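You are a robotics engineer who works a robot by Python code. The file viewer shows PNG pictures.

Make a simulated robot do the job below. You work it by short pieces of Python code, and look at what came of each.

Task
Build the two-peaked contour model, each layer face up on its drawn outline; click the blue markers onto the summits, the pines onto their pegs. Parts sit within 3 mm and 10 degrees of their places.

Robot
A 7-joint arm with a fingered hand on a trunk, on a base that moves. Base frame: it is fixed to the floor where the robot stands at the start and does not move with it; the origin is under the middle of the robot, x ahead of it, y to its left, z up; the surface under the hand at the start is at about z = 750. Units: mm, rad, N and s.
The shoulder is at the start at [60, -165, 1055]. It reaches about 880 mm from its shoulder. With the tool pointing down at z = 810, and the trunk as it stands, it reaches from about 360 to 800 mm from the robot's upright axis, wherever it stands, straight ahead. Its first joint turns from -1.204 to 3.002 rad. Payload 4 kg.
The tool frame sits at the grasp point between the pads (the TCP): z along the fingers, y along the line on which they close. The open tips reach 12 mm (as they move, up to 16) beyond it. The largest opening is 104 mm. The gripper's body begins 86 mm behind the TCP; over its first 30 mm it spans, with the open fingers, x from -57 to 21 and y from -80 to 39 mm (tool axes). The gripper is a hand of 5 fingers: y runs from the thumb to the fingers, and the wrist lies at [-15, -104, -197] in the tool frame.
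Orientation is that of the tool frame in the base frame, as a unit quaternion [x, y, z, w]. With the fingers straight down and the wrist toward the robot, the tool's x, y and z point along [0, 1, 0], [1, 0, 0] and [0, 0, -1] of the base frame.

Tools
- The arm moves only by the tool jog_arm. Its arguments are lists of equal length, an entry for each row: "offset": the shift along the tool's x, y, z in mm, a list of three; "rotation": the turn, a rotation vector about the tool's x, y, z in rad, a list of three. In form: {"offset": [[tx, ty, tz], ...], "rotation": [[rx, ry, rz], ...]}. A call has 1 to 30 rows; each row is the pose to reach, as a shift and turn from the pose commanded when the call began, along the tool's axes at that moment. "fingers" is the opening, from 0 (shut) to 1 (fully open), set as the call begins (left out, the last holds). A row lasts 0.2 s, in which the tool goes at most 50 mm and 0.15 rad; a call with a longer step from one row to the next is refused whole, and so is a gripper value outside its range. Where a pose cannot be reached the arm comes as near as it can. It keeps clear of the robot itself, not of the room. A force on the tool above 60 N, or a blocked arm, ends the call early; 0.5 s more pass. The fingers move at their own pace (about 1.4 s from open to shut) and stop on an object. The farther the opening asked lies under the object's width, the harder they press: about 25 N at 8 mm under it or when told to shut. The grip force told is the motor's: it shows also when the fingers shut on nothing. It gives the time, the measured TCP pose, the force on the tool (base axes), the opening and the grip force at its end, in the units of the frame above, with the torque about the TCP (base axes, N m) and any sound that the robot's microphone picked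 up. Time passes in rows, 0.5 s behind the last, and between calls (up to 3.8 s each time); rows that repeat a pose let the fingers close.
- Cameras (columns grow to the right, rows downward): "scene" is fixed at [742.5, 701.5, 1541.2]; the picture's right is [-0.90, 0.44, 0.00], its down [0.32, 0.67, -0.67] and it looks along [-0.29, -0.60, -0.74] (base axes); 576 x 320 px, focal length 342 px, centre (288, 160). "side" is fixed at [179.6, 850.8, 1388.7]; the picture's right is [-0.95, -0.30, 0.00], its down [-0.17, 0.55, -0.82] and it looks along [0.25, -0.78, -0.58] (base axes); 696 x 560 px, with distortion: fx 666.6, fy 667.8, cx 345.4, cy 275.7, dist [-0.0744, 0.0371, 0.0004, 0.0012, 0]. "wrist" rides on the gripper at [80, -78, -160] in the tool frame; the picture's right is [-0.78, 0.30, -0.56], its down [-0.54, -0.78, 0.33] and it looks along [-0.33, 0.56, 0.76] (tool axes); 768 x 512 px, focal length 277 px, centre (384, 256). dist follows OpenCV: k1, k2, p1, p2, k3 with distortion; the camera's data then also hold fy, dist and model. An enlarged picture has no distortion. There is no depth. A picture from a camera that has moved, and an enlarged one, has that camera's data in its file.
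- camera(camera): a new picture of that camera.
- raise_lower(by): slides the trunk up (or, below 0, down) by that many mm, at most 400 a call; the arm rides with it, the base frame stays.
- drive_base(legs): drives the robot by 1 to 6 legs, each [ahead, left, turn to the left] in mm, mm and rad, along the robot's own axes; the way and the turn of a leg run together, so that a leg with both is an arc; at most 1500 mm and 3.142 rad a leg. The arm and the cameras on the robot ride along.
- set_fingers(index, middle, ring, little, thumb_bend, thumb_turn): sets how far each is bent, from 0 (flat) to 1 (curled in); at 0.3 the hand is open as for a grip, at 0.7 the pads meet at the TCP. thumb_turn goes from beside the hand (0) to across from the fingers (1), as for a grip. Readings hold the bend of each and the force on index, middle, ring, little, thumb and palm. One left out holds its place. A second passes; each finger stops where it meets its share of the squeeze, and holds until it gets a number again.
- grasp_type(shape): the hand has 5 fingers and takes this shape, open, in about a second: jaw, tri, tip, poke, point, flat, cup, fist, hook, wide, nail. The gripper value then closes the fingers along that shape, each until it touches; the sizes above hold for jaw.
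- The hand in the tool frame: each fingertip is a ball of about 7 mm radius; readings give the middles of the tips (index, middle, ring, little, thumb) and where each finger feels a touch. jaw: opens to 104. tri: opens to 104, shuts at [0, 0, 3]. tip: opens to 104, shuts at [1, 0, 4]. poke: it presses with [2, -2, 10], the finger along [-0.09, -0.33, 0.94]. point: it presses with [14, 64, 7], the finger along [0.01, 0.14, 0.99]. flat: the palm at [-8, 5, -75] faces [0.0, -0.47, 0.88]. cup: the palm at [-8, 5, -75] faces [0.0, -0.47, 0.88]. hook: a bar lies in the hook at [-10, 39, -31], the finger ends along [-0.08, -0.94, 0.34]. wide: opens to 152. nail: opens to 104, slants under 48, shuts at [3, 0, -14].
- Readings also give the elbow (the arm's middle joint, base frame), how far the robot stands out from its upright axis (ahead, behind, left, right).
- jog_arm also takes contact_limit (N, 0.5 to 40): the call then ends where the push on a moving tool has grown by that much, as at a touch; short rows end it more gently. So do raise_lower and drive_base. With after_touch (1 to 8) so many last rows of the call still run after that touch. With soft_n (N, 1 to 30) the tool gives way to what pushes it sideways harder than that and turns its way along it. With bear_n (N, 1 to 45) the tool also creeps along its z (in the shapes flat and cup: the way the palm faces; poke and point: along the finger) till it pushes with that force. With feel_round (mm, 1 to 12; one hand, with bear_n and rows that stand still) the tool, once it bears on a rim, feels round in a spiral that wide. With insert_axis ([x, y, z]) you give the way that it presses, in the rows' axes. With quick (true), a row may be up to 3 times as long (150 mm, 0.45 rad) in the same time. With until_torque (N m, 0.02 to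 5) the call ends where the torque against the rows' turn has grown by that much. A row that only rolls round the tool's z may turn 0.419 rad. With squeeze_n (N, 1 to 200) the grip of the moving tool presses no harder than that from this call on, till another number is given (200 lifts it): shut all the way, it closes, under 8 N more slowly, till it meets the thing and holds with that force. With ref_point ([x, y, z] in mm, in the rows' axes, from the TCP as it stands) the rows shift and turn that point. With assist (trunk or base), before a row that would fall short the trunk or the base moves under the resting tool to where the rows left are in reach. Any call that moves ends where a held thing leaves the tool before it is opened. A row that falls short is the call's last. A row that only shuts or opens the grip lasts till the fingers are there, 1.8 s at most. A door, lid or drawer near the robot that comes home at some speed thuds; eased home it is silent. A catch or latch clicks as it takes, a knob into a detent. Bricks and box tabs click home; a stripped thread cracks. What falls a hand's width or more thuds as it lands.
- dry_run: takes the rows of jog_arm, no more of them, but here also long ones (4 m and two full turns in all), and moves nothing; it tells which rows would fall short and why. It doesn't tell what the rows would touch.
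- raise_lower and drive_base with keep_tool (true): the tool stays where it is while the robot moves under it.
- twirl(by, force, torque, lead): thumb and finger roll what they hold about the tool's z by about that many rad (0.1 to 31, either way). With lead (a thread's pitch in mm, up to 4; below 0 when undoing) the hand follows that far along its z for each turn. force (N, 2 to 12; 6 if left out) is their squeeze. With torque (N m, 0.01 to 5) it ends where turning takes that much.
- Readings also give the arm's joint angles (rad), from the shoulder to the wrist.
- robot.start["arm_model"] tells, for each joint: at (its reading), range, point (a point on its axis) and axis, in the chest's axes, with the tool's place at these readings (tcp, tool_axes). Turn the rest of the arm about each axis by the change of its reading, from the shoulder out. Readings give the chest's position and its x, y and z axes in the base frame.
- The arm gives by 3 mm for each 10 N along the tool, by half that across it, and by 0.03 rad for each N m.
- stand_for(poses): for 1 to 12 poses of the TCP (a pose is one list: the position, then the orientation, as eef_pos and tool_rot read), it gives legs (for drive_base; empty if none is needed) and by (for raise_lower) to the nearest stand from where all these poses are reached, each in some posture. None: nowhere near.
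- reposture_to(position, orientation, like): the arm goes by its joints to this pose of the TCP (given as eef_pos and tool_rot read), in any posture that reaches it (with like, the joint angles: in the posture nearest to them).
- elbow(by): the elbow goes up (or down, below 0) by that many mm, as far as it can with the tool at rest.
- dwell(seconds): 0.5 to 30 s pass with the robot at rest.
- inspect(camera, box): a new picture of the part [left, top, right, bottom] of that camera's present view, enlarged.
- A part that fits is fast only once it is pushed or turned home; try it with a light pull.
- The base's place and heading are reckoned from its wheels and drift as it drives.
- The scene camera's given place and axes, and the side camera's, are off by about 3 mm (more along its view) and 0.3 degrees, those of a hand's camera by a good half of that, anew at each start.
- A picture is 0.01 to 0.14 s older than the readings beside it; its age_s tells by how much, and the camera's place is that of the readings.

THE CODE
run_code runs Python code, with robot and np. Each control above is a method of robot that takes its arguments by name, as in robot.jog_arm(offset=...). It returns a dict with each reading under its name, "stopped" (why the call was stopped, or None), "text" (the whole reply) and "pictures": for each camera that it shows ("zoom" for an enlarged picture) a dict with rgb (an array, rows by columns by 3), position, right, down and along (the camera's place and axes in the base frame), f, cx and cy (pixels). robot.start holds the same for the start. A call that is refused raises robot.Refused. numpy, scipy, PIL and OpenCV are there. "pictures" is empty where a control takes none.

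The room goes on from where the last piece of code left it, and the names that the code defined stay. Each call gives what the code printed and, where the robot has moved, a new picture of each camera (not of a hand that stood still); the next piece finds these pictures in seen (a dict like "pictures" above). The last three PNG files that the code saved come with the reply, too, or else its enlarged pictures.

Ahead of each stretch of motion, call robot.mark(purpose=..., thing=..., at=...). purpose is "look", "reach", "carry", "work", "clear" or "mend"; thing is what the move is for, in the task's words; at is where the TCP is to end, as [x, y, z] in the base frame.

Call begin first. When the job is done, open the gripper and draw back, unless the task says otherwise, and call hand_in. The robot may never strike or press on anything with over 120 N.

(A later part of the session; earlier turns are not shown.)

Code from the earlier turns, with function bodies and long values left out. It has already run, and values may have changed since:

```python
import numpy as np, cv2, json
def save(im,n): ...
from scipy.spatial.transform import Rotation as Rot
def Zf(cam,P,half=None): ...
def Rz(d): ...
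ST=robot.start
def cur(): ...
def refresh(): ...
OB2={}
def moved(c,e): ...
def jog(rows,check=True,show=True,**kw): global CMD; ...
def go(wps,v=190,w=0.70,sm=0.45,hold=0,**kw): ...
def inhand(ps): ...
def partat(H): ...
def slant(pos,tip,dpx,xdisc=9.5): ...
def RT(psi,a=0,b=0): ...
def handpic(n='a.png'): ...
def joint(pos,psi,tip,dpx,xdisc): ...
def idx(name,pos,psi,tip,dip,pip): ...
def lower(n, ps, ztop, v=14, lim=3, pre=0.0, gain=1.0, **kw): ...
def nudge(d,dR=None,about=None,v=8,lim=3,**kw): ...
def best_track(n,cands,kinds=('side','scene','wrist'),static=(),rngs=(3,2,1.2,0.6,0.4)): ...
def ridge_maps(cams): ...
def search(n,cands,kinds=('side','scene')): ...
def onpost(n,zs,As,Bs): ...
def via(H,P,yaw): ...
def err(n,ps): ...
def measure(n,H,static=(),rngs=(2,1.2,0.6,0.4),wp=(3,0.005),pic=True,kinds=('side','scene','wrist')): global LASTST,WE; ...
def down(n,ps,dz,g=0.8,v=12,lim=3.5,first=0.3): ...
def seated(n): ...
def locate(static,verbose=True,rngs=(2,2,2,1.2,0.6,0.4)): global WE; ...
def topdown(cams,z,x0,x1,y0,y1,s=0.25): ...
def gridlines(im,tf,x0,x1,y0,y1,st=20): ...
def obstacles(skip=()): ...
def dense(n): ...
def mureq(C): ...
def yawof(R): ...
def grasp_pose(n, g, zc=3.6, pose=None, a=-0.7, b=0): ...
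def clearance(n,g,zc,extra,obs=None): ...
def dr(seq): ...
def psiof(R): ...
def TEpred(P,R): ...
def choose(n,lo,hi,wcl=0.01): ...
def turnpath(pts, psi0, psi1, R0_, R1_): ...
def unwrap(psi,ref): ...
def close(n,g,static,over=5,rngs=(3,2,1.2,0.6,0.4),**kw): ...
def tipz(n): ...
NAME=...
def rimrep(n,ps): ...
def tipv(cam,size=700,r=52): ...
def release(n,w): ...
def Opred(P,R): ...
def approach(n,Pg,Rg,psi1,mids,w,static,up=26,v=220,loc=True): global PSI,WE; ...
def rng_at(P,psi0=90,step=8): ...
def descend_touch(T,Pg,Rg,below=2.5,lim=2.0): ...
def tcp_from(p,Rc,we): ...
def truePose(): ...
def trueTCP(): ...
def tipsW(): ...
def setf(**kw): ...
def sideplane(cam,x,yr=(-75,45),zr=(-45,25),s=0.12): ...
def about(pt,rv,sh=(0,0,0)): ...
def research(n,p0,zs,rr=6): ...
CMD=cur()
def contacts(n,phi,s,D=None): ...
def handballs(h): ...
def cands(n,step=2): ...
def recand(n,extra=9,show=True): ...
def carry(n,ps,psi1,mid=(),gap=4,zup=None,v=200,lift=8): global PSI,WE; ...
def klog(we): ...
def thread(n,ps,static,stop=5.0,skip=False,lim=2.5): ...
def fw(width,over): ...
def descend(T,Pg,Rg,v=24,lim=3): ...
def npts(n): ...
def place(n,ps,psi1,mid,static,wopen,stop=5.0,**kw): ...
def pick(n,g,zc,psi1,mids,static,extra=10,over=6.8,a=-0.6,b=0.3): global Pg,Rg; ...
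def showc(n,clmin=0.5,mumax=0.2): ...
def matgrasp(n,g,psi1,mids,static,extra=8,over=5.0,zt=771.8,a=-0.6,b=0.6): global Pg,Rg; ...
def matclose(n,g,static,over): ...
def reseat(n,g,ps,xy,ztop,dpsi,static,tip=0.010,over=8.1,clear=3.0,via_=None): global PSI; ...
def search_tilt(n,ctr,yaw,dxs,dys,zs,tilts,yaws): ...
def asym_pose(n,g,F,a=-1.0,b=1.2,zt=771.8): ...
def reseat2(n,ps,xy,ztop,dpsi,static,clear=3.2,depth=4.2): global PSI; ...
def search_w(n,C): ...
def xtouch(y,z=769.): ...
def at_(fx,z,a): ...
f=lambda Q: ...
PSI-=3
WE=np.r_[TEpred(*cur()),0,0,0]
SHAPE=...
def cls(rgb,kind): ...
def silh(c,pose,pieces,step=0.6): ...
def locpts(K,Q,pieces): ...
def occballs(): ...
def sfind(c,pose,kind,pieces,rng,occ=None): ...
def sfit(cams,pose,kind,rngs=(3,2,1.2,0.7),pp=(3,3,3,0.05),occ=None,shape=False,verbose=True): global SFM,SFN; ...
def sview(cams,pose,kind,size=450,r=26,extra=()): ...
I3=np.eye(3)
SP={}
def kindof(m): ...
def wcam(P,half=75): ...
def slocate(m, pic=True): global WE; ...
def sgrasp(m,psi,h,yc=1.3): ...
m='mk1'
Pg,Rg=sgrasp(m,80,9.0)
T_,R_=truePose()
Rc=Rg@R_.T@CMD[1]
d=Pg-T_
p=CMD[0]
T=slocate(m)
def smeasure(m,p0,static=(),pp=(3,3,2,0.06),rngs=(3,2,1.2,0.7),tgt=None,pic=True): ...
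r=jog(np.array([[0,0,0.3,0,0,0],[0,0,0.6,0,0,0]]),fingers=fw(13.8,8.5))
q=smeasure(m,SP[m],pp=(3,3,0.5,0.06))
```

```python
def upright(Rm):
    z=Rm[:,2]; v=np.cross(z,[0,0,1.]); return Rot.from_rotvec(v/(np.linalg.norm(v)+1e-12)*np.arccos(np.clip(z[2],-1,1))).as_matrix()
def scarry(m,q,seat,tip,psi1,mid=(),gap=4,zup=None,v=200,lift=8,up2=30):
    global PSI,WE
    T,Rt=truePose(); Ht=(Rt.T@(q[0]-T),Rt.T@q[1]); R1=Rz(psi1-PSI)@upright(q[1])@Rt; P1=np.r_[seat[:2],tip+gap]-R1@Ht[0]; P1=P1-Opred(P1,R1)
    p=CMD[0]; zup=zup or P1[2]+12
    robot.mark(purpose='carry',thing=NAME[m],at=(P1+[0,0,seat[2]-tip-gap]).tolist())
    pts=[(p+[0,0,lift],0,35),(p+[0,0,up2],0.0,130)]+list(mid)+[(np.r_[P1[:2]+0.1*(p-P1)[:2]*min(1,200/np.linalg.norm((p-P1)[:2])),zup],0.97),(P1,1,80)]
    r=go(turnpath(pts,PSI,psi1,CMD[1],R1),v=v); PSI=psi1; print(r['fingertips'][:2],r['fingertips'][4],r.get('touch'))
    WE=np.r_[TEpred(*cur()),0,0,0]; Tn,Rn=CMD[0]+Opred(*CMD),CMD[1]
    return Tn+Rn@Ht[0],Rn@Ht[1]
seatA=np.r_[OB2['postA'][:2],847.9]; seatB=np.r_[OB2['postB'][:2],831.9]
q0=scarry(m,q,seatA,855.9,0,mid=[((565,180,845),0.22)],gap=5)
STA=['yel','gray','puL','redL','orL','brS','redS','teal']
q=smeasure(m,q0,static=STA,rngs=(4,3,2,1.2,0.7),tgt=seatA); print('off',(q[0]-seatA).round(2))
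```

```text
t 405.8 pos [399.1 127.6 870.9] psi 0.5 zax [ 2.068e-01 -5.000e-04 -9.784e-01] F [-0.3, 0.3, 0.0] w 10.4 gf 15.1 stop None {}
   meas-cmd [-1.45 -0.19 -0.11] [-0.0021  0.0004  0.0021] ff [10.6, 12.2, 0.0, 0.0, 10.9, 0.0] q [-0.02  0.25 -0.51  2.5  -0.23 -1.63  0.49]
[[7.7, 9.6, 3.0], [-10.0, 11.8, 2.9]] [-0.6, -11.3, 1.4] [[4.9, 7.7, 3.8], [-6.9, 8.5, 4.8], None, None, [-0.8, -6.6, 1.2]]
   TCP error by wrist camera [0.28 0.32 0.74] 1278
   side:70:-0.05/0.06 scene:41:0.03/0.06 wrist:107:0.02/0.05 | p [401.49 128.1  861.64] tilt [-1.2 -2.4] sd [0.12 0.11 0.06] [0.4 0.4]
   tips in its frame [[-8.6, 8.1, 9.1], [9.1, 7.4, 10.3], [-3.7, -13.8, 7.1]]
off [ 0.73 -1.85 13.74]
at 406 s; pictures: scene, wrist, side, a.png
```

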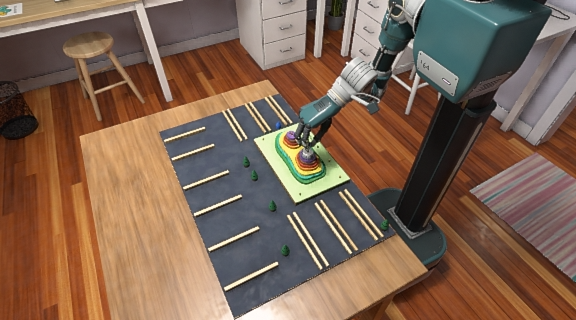

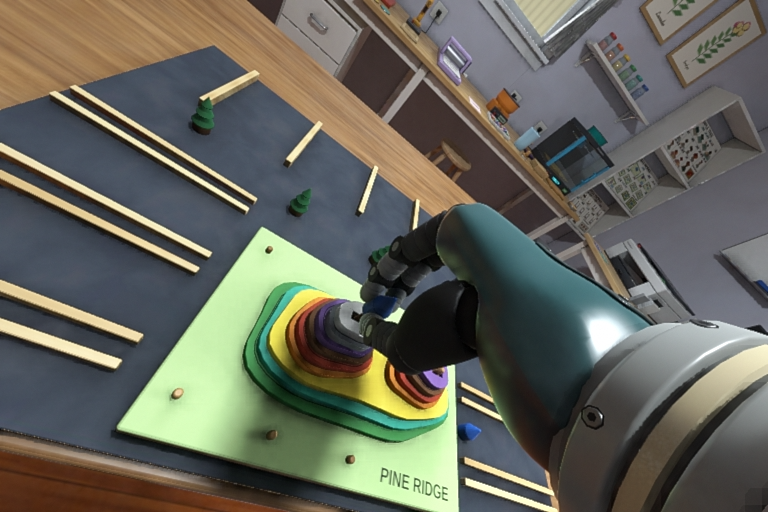

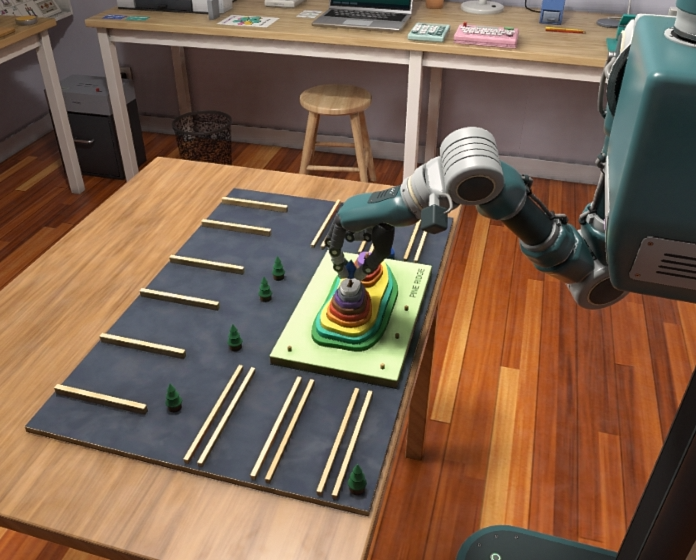

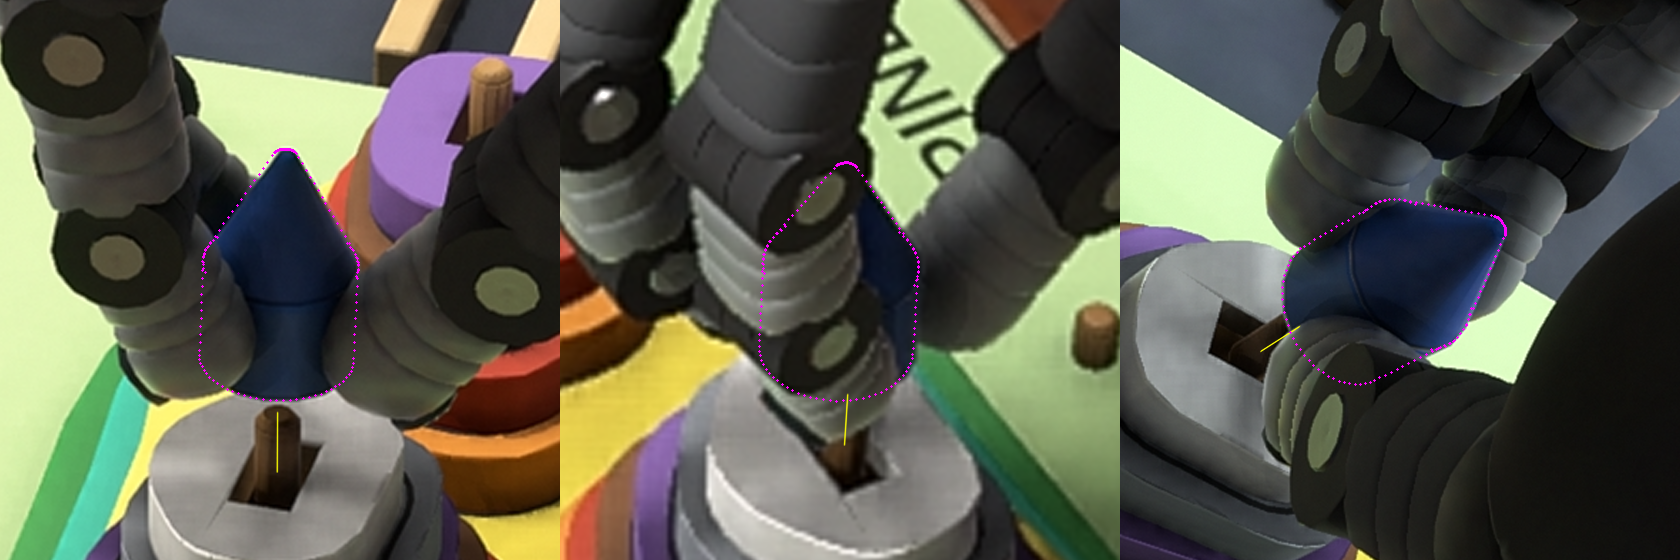

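```python
print(ST['elbow'])
def sto(q,xy,z,g=1.0,gr=1.0):
    # commanded pose that puts the held piece's foot at xy, z, upright
    Q=Rot.from_rotvec(gr*Rot.from_matrix(upright(q[1])).as_rotvec()).as_matrix(); f=np.r_[q[0][:2]+g*(np.array(xy)-q[0][:2]),z]
    return f+Q@(CMD[0]-q[0]),Q@CMD[1]
H=inhand(q)
r=go([(*sto(q,seatA[:2],q[0][2]-2),6),(*sto(q,seatA[:2],855.9+1.3),8)],w=0.1,sm=0.3,contact_limit=2.5)
q=smeasure(m,partat(H),static=STA,rngs=(2,1.2,0.7),tgt=seatA); print('off',(q[0]-seatA).round(2))
```

```text
[72.0, -42.1, 832.1]
t 407.3 pos [399.9 130.9 866.8] psi 1.07 zax [ 0.1916 -0.0437 -0.9805] F [0.5, -0.2, -0.1] w 10.3 gf 14.4 stop None {}
   meas-cmd [-0.11  0.87  0.21] [-0.0048 -0.0043  0.0033] ff [11.1, 12.6, 0.0, 0.0, 10.9, 0.0] q [ 0.01  0.23 -0.55  2.48 -0.27 -1.66  0.47]
   TCP error by wrist camera [-1.69  0.28  0.75] 1105
   side:66:0.02/0.13 scene:42:0.03/0.09 wrist:105:-0.08/0.14 | p [400.99 130.   857.49] tilt [ 0.7 -0.2] sd [0.14 0.11 0.08] [0.4 0.5]
   tips in its frame [[-8.8, 7.7, 9.1], [8.9, 6.9, 10.6], [-3.8, -14.2, 6.8]]
off [0.23 0.06 9.59]
at 407 s; pictures: scene, wrist, side, a.png
```

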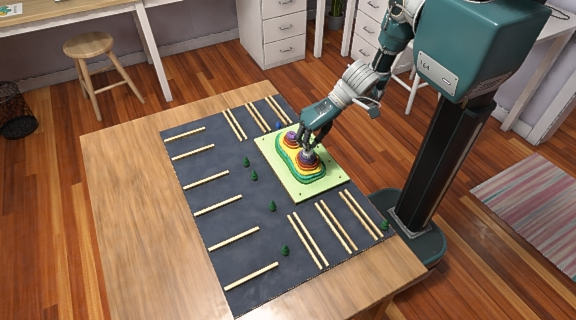

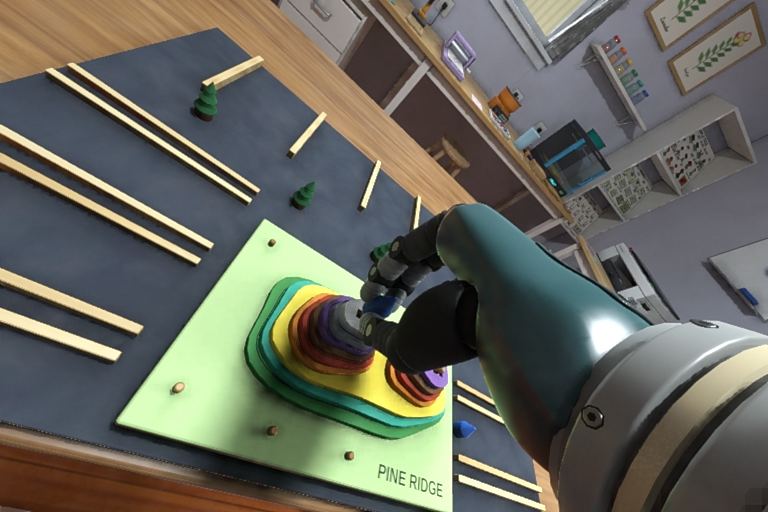

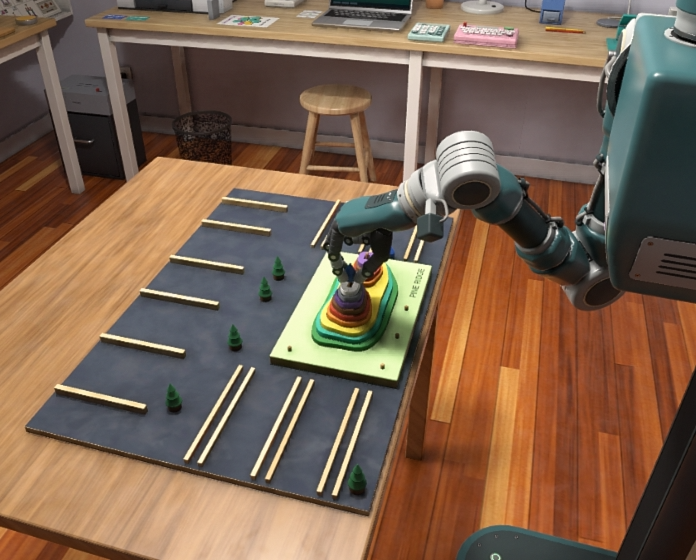

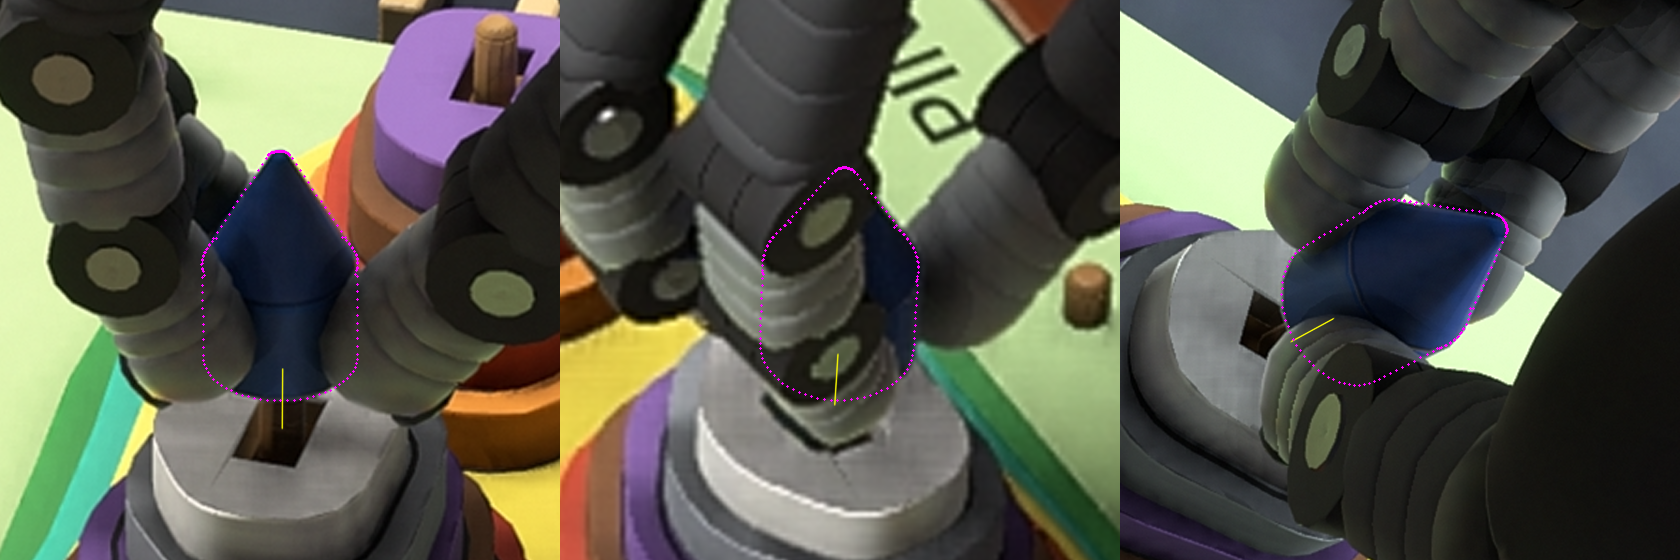

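```python
robot.mark(purpose='work',thing=NAME[m],at=(CMD[0]-[0,0,9.6]).tolist())
H=inhand(q); p,R=CMD
r=go([(p+[-0.1,0,-10.5],R,7)],sm=0.2,contact_limit=5); print(r['text'][:700]); print(r.get('touch'))
q=smeasure(m,partat(H),static=STA,rngs=(3,2,1.2,0.7),tgt=seatA); print('off',(q[0]-seatA).round(2))
```

```text
t 409.6 pos [398.  130.4 857.2] psi 0.99 zax [ 0.1917 -0.0438 -0.9805] F [-1.7, -0.3, 4.5] w 10.5 gf 22.3 stop None {'heard': 'snap'}
   meas-cmd [-1.91  0.37  1.11] [-0.0047 -0.0045  0.0019] ff [11.1, 16.2, 0.1, 0.0, 19.3, 0.0] q [-0.02  0.25 -0.55  2.47 -0.28 -1.62  0.48]
   !! heard: snap
time_s: 409.6
eef_pos: [398.0, 130.4, 857.2]
tool_rot: [0.699, 0.708, 0.052, 0.084]
force: [-1.7, -0.3, 4.5]
torque: [-0.04, 0.0, 0.01]
width: 10.5
gripper_force: 22.3
shape: tri
bend: [0.7, 0.68, 1.0, 1.0, 0.66, 1.0]
finger forces: [11.1, 16.2, 0.1, 0.0, 19.3, 0.0]
fingertips: [[8.8, 7.9, 2.5], [-9.3, 11.6, 2.8], [-25.1, -4.4, -65.2], [-37.1, -5.4, -71.4], [-1.2, -9.5, 2.0]]
touch: [[5.2, 6.8, 2.0], [-6.8, 8.9, 4.7], -, -, [-1.8, -6.0, 3.1]]
joint angles: [-0.017, 0.246, -0.546, 2.468, -0.281, -1.625, 0.485]
elbow: [68.4, -41.8, 832.2]
joints allow a turn about the tool's z of: [1.047, -5.411]
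trunk travel left (down, up): [-659.0, 251.0]
robot x, y, heading: [-1.5, 200.7, -0.004]
stands ou
[[5.2, 6.8, 2.0], [-6.8, 8.9, 4.7], None, None, [-1.8, -6.0, 3.1]]
   TCP error by wrist camera [-1.45  0.59  0.84] 985
   side:62:0.02/0.13 scene:40:0.05/0.12 wrist:109:-0.09/0.12 | p [400.77 129.4  848.59] tilt [0.6 0.1] sd [0.12 0.11 0.08] [0.4 0.4]
   tips in its frame [[-10.6, 6.2, 9.1], [7.8, 7.0, 10.4], [-3.4, -12.3, 6.4]]
off [ 0.01 -0.54  0.69]
at 410 s; pictures: scene, wrist, side, a.png
```

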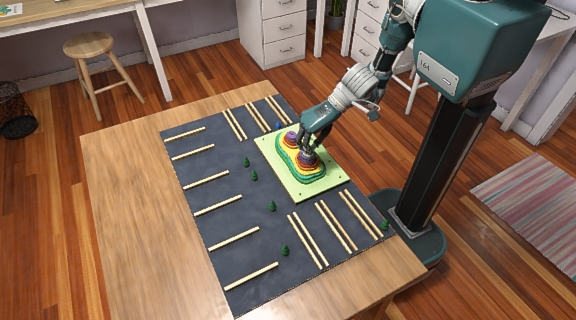

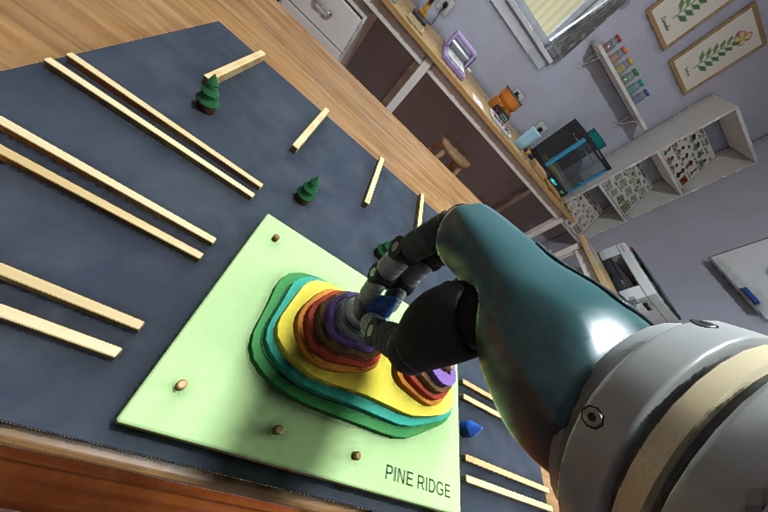

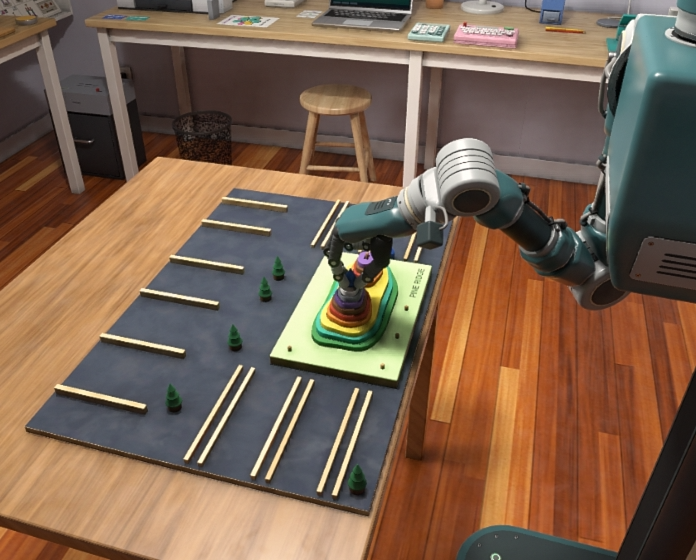

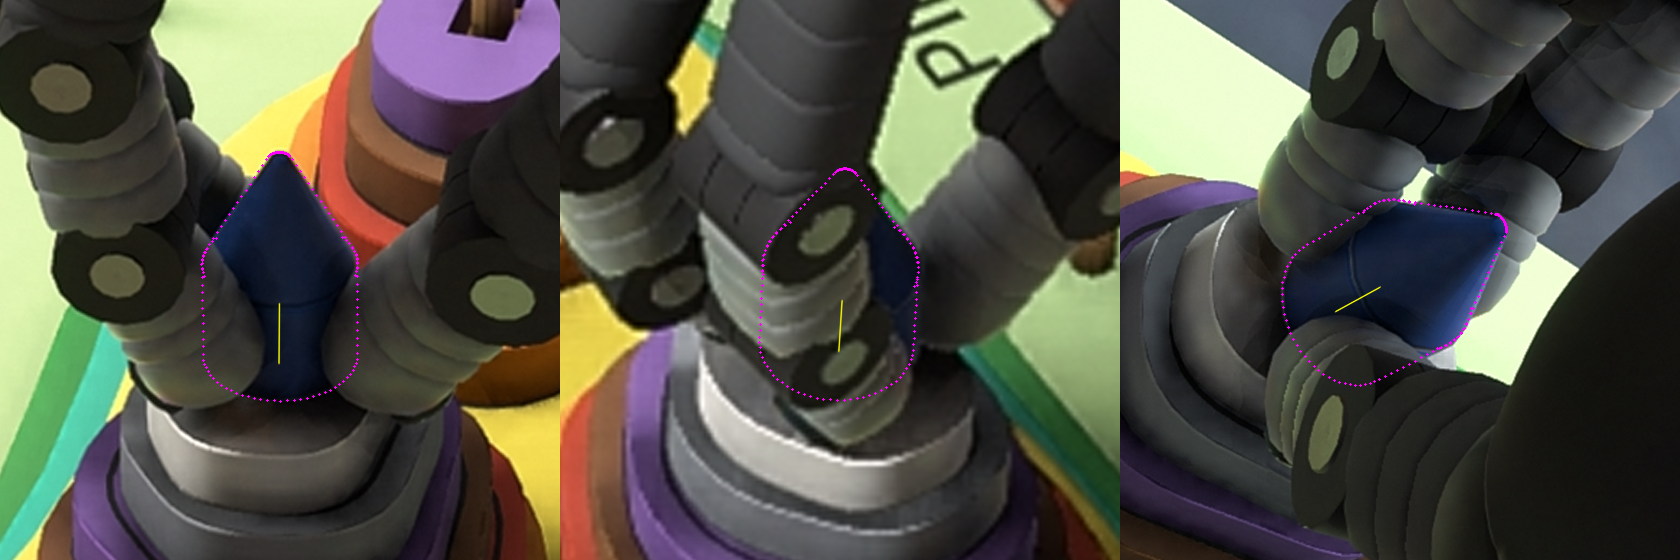

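```python
p,R=CMD
r=go([(p+[0.3,0,2.9],R,4)],sm=0.2,hold=3); print(r.get('mean force'),r.get('touch'))
q2=smeasure(m,q,static=STA,rngs=(3,2,1.2,0.7),tgt=seatA); print('off',(q2[0]-seatA).round(2))
```

```text
t 411.4 pos [398.3 130.4 858.3] psi 1.15 zax [ 0.1904 -0.0422 -0.9808] F [-0.5, 0.0, 0.1] w 9.7 gf 17.9 stop None {'heard': 'pop'}
   meas-cmd [-1.91  0.37 -0.69] [-0.0035 -0.003   0.0048] ff [10.1, 13.6, 0.0, 0.0, 14.0, 0.1] q [-0.01  0.24 -0.55  2.47 -0.28 -1.63  0.48]
   !! heard: pop
[-1.6, -0.09, -0.49] [[5.0, 7.4, 2.2], [-7.1, 9.4, 2.8], None, None, [-0.2, -5.1, 0.5]]
   TCP error by wrist camera [-0.96  1.14  0.04] 964
   side:68:-0.03/0.07 scene:40:0.07/0.15 wrist:109:-0.03/0.08 | p [401.58 129.34 851.1 ] tilt [-2.9  3.1] sd [0.12 0.1  0.08] [0.4 0.4]
   tips in its frame [[-10.4, 5.9, 8.8], [8.1, 5.5, 8.7], [-4.4, -13.1, 6.0]]
off [ 0.82 -0.6   3.2 ]
at 411 s; pictures: scene, wrist, side, a.png
```

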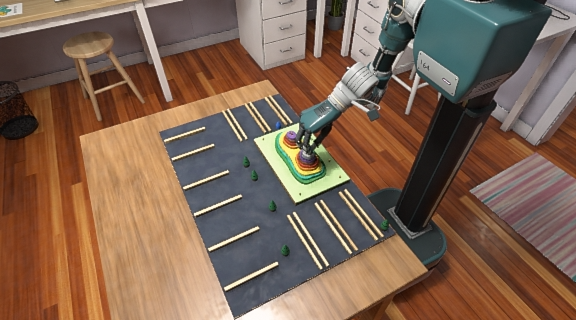

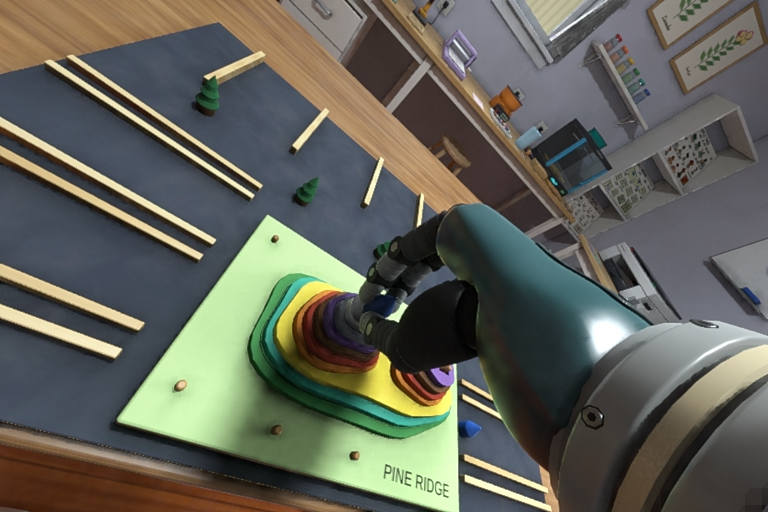

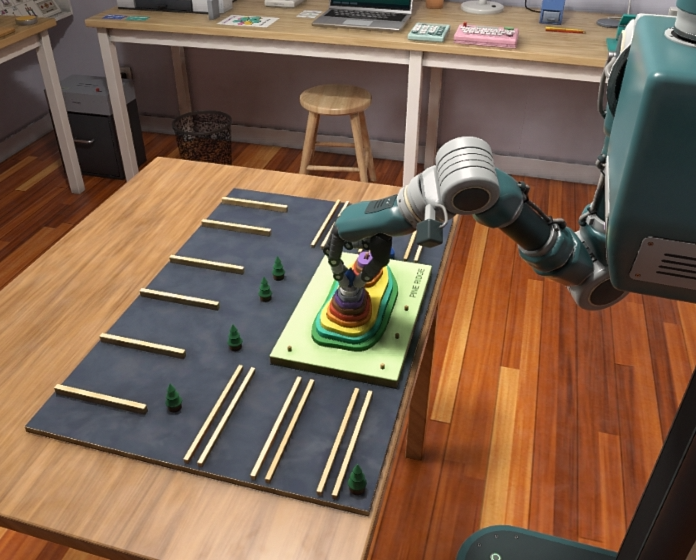

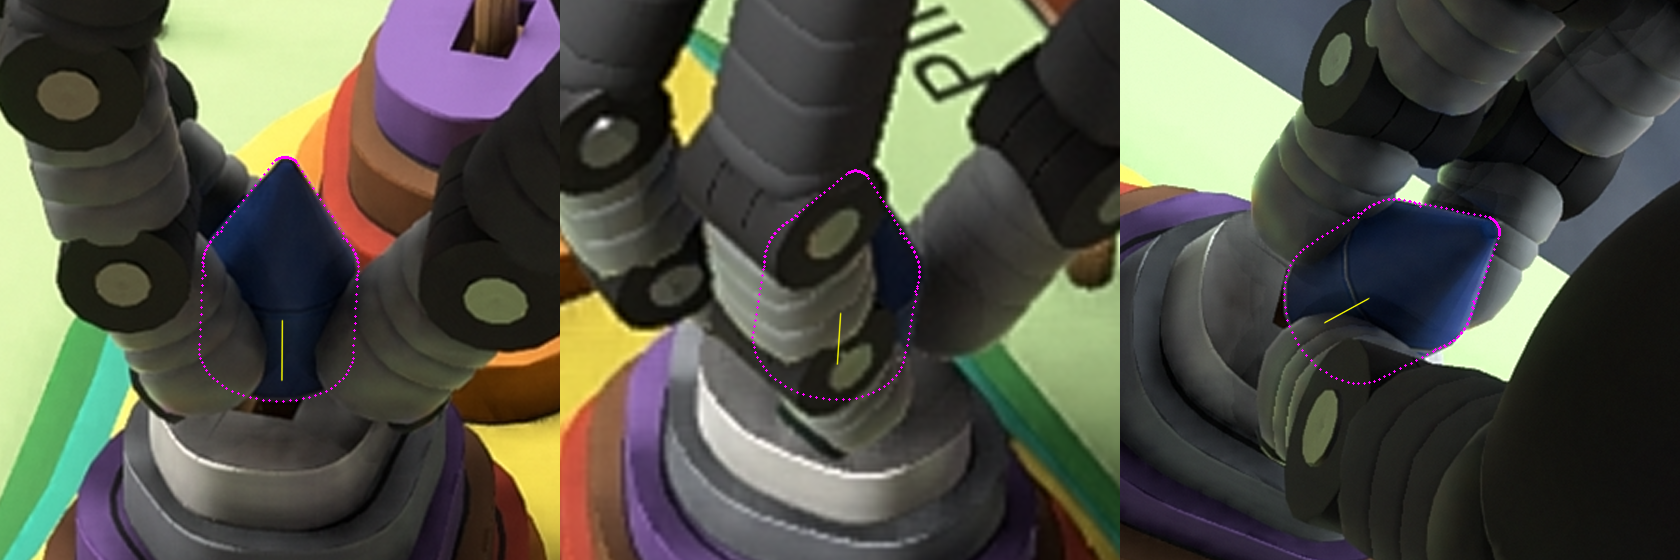

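```python
q=q2; H=inhand(q); robot.mark(purpose='mend',thing=NAME[m],at=(CMD[0]+[0,0,6]).tolist())
p,R=CMD; t=sto(q,seatA[:2]+[-0.7,0],855.9+1.3)
r=go([(p+[-0.8,0.2,2.5],R,7),(*t,8)],w=0.12,sm=0.3)
q=smeasure(m,partat(H),static=STA,rngs=(3,2,1.2,0.7),tgt=seatA); print('off',(q[0]-seatA).round(2))
```

```text
t 413.1 pos [397.7 130.3 864.9] psi 0.45 zax [ 0.1397  0.0105 -0.9901] F [1.0, -0.3, -0.2] w 9.4 gf 17.8 stop None {}
   meas-cmd [-1.39  0.1  -0.27] [-0.0036 -0.0023  0.0018] ff [12.4, 16.0, 0.0, 0.0, 14.2, 0.0] q [ 0.01  0.22 -0.48  2.48 -0.18 -1.7   0.47]
   TCP error by wrist camera [1.16 0.72 0.42] 1033
   side:60:0.00/0.08 scene:44:0.05/0.11 wrist:109:-0.01/0.05 | p [400.49 129.38 856.64] tilt [-0.5  0.3] sd [0.12 0.11 0.07] [0.4 0.4]
   tips in its frame [[-9.9, 6.6, 8.1], [8.0, 5.6, 8.3], [-4.6, -13.0, 6.0]]
off [-0.27 -0.57  8.74]
at 413 s; pictures: scene, wrist, side, a.png
```

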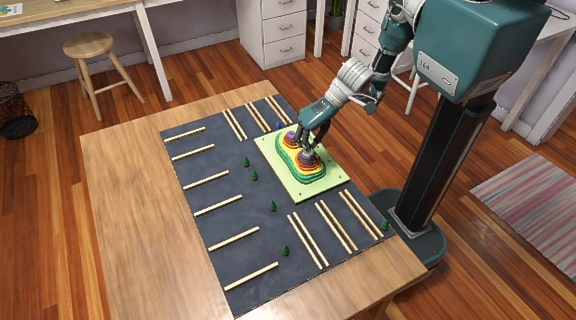

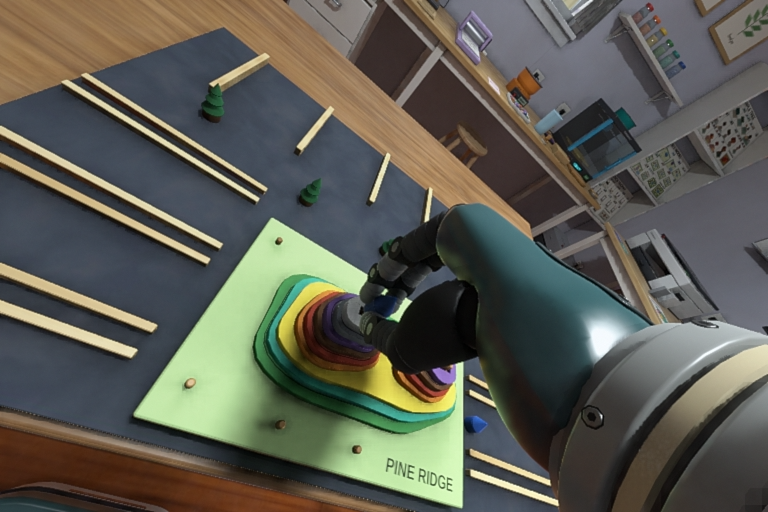

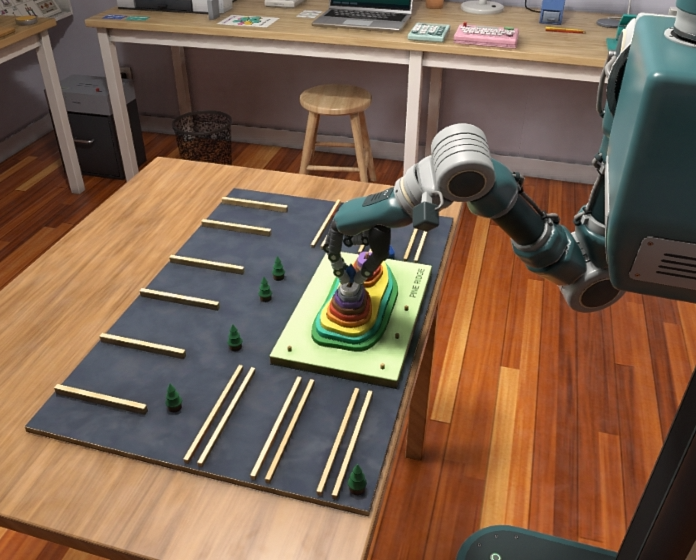

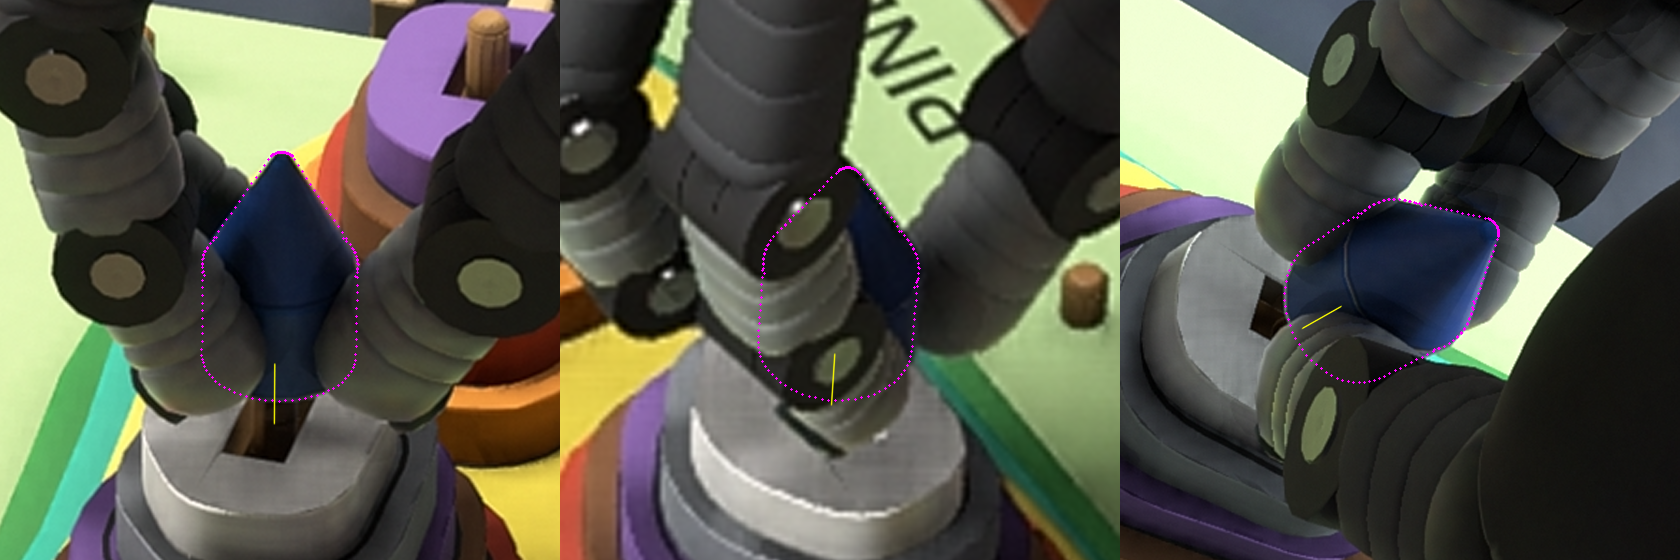

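```python
robot.mark(purpose='work',thing=NAME[m],at=(CMD[0]-[0,0,8.7]).tolist())
H=inhand(q); p,R=CMD
r=go([(p+[0.1,0.45,-0.4],R,2),(p+[0.1,0.45,-11.8],R,7)],sm=0.2,hold=2,contact_limit=10); print(r.get('mean force'),r.get('touch'),r['fingertips'])
q=smeasure(m,(seatA+[0,0,0.5],I3),static=STA,rngs=(3,2,1.2,0.7),tgt=seatA); print('off',(q[0]-seatA).round(2))
```

```text
t 416.0 pos [397.9 131.1 856.7] psi 0.36 zax [ 0.1438  0.0118 -0.9895] F [2.0, -1.8, 6.2] w 8.3 gf 15.1 stop None {'heard': 'snap'}
   meas-cmd [-1.29  0.45  3.33] [-0.0021 -0.0065  0.0005] ff [12.8, 17.7, 0.1, 0.0, 13.2, 0.0] q [-0.01  0.22 -0.49  2.47 -0.19 -1.66  0.48]
   !! heard: snap
[1.39, -1.14, 6.41] [[5.0, 7.0, 4.9], [-7.0, 10.3, 4.2], None, None, [-2.6, -4.6, 2.1]] [[9.1, 8.0, 3.0], [-10.0, 10.3, 3.2], [-25.1, -4.4, -65.2], [-37.1, -5.4, -71.4], [-1.0, -9.7, 1.9]]
   TCP error by wrist camera [-0.64  0.27  0.32] 1010
   side:81:0.01/0.14 scene:45:0.07/0.11 wrist:117:-0.04/0.11 | p [401.1  129.56 848.68] tilt [-1.   0.5] sd [0.11 0.1  0.07] [0.4 0.4]
   tips in its frame [[4.1, 11.7, 8.2], [6.7, -7.3, 7.9], [-13.4, 1.4, 6.8]]
off [ 0.34 -0.39  0.78]
at 416 s; pictures: scene, wrist, side, a.png
```

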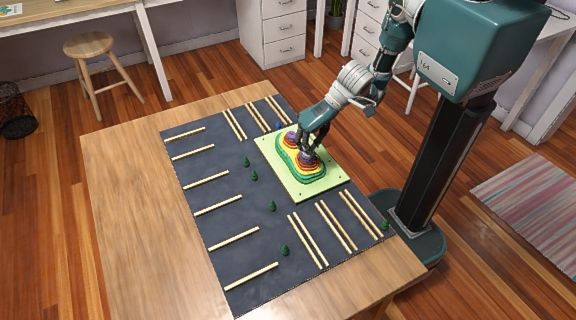

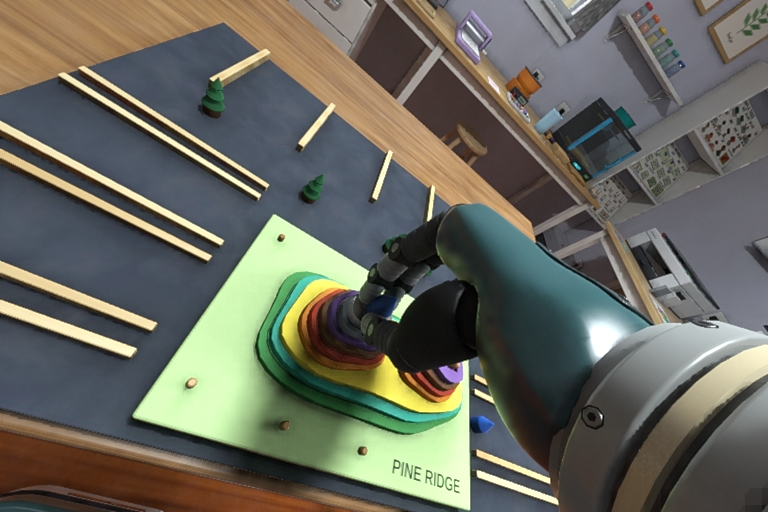

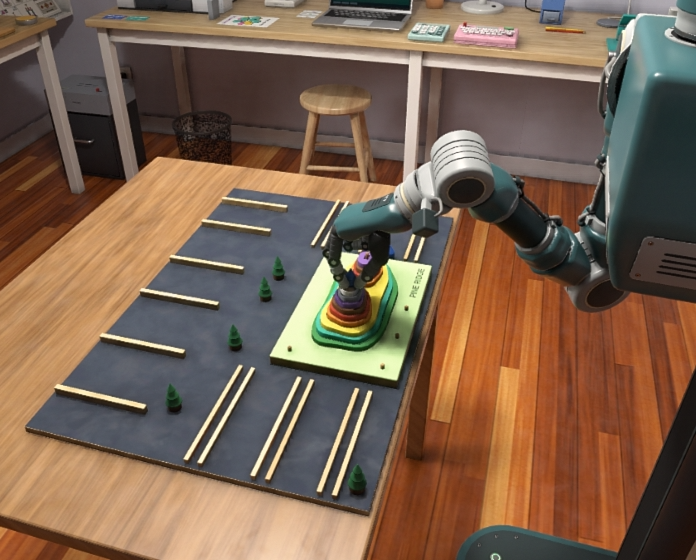

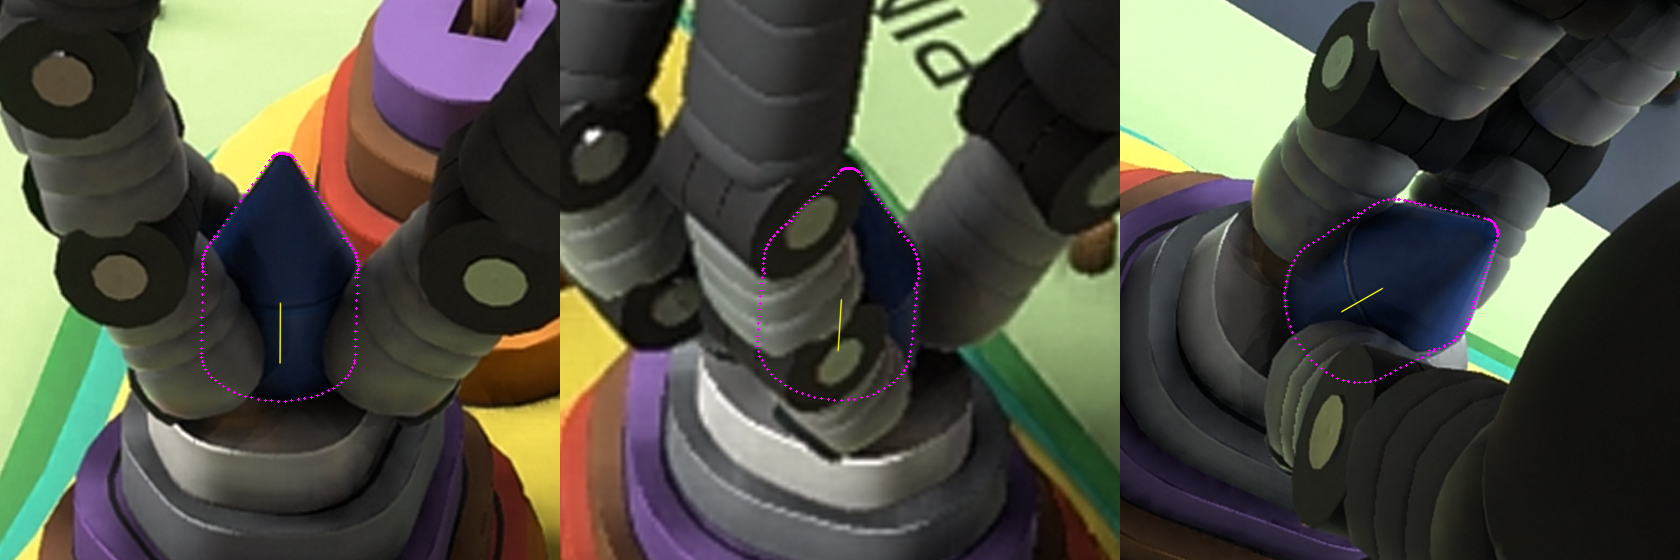

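```python
p,R=CMD
r=go([(p,R,1),(p+[0,0,2.2],R,5)],sm=0.4,hold=2,fingers=12.0/103); print(r.get('mean force'),r.get('touch'),r['fingertips'])
q=smeasure(m,(seatA+[0,0,0.5],I3),static=STA,rngs=(3,2,1.2,0.7),tgt=seatA); print('off',(q[0]-seatA).round(2))
```

```text
t 419.0 pos [398.1 131.2 856.6] psi 0.29 zax [ 0.1453  0.0103 -0.9893] F [1.4, -1.7, 3.9] w 12.3 gf 0.1 stop None {}
   meas-cmd [-1.09  0.55  1.03] [-0.0034 -0.008  -0.0011] ff [2.2, 5.4, 0.0, 0.1, 1.1, 0.0] q [-0.01  0.22 -0.49  2.47 -0.19 -1.65  0.48]
[1.11, -1.14, 3.76] [[4.5, 8.6, 4.7], [-8.0, 10.9, 6.2], None, None, [-2.6, -8.4, 7.5]] [[9.0, 10.0, 3.6], [-8.0, 13.2, 4.2], [-25.1, -4.4, -65.2], [-37.1, -5.4, -71.4], [-1.3, -13.2, 1.9]]
   TCP error by wrist camera [-0.64  0.2   0.36] 988
   side:93:-0.09/0.12 scene:54:0.14/0.23 wrist:122:-0.03/0.09 | p [401.3  129.55 848.71] tilt [-1.1 -0.4] sd [0.09 0.1  0.07] [0.4 0.3]
   tips in its frame [[6.1, 11.8, 7.6], [9.6, -5.2, 7.3], [-17.0, 1.2, 6.2]]
off [ 0.54 -0.4   0.81]
at 419 s; pictures: scene, wrist, side, a.png
```

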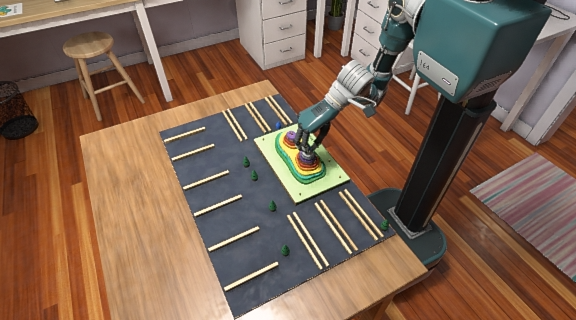

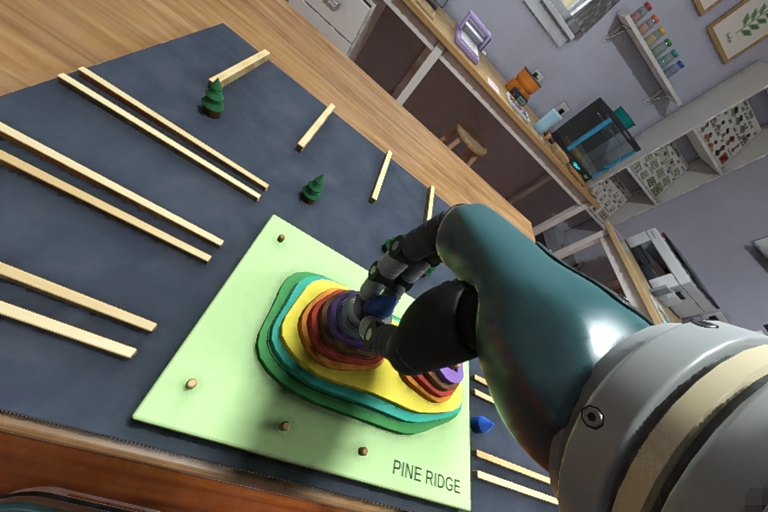

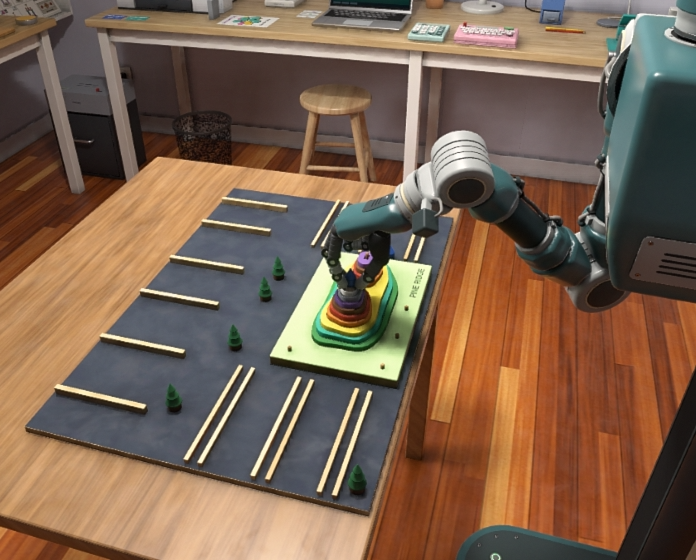

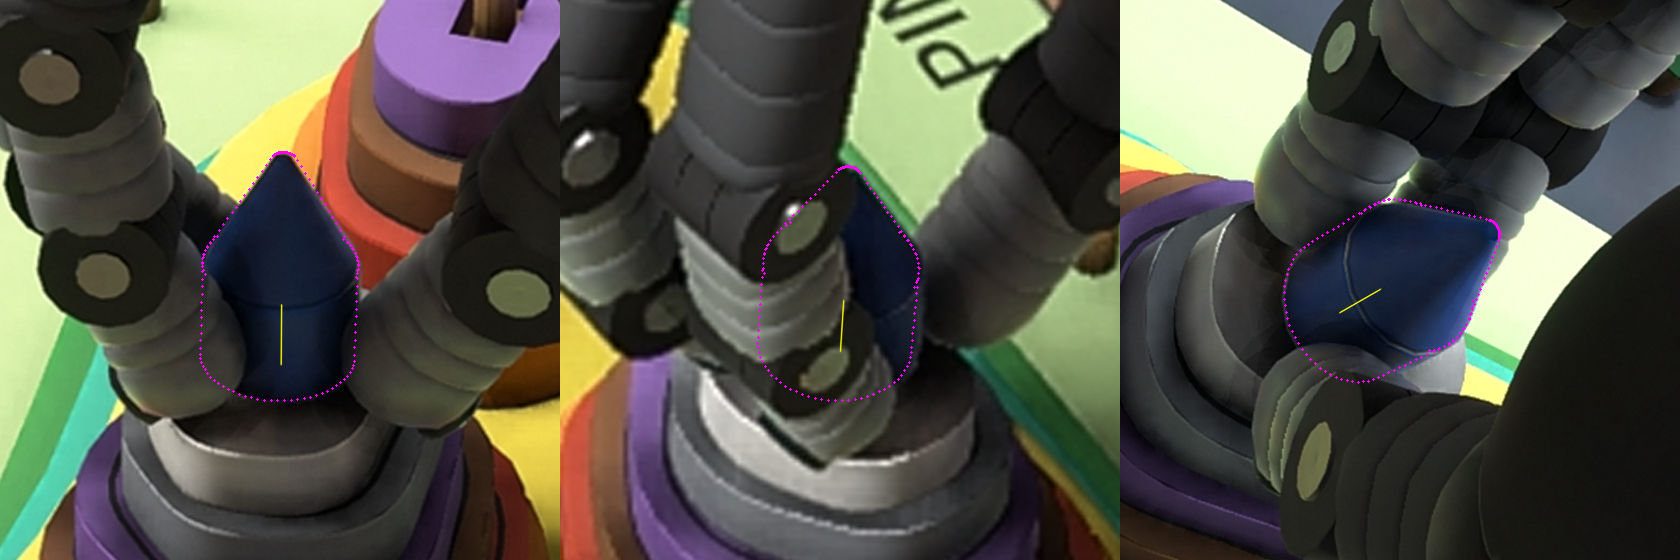

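```python
p,R=CMD
r=go([(p+[1.2,-0.4,2.0],R,5),(p+[1.2,-0.4,4.3],R,5)],sm=0.2,hold=2); print(r.get('mean force'),r.get('touch'),r['fingertips'])
q=smeasure(m,q,static=STA,rngs=(3,2,1.2,0.7),tgt=seatA); print('off',(q[0]-seatA).round(2))
```

```text
t 420.9 pos [400.8 131.4 858.9] psi 0.36 zax [ 0.141   0.0118 -0.9899] F [-0.5, -0.7, -1.6] w 11.4 gf 0.0 stop None {}
   meas-cmd [ 0.41  1.15 -0.97] [-0.0021 -0.0036  0.0005] ff [1.1, 1.3, 0.0, 0.0, 1.8, 0.0] q [ 0.    0.22 -0.48  2.47 -0.19 -1.67  0.48]
[0.28, -0.38, -1.58] [[4.1, 6.0, 2.8], [-6.6, 9.5, 3.4], None, None, [-1.8, -7.3, 1.8]] [[8.2, 10.3, 2.3], [-8.0, 13.2, 4.2], [-25.1, -4.4, -65.2], [-37.1, -5.4, -71.4], [-1.1, -12.3, 3.0]]
   TCP error by wrist camera [-1.    0.72  0.25] 993
   side:81:-0.00/0.07 scene:86:-0.01/0.07 wrist:125:-0.02/0.10 | p [400.89 129.52 848.71] tilt [-0.1 -0.1] sd [0.1  0.09 0.06] [0.3 0.3]
   tips in its frame [[7.8, 11.6, 11.5], [11.1, -4.6, 9.9], [-14.4, 2.0, 7.5]]
off [ 0.13 -0.42  0.81]
at 421 s; pictures: scene, wrist, side, a.png
```

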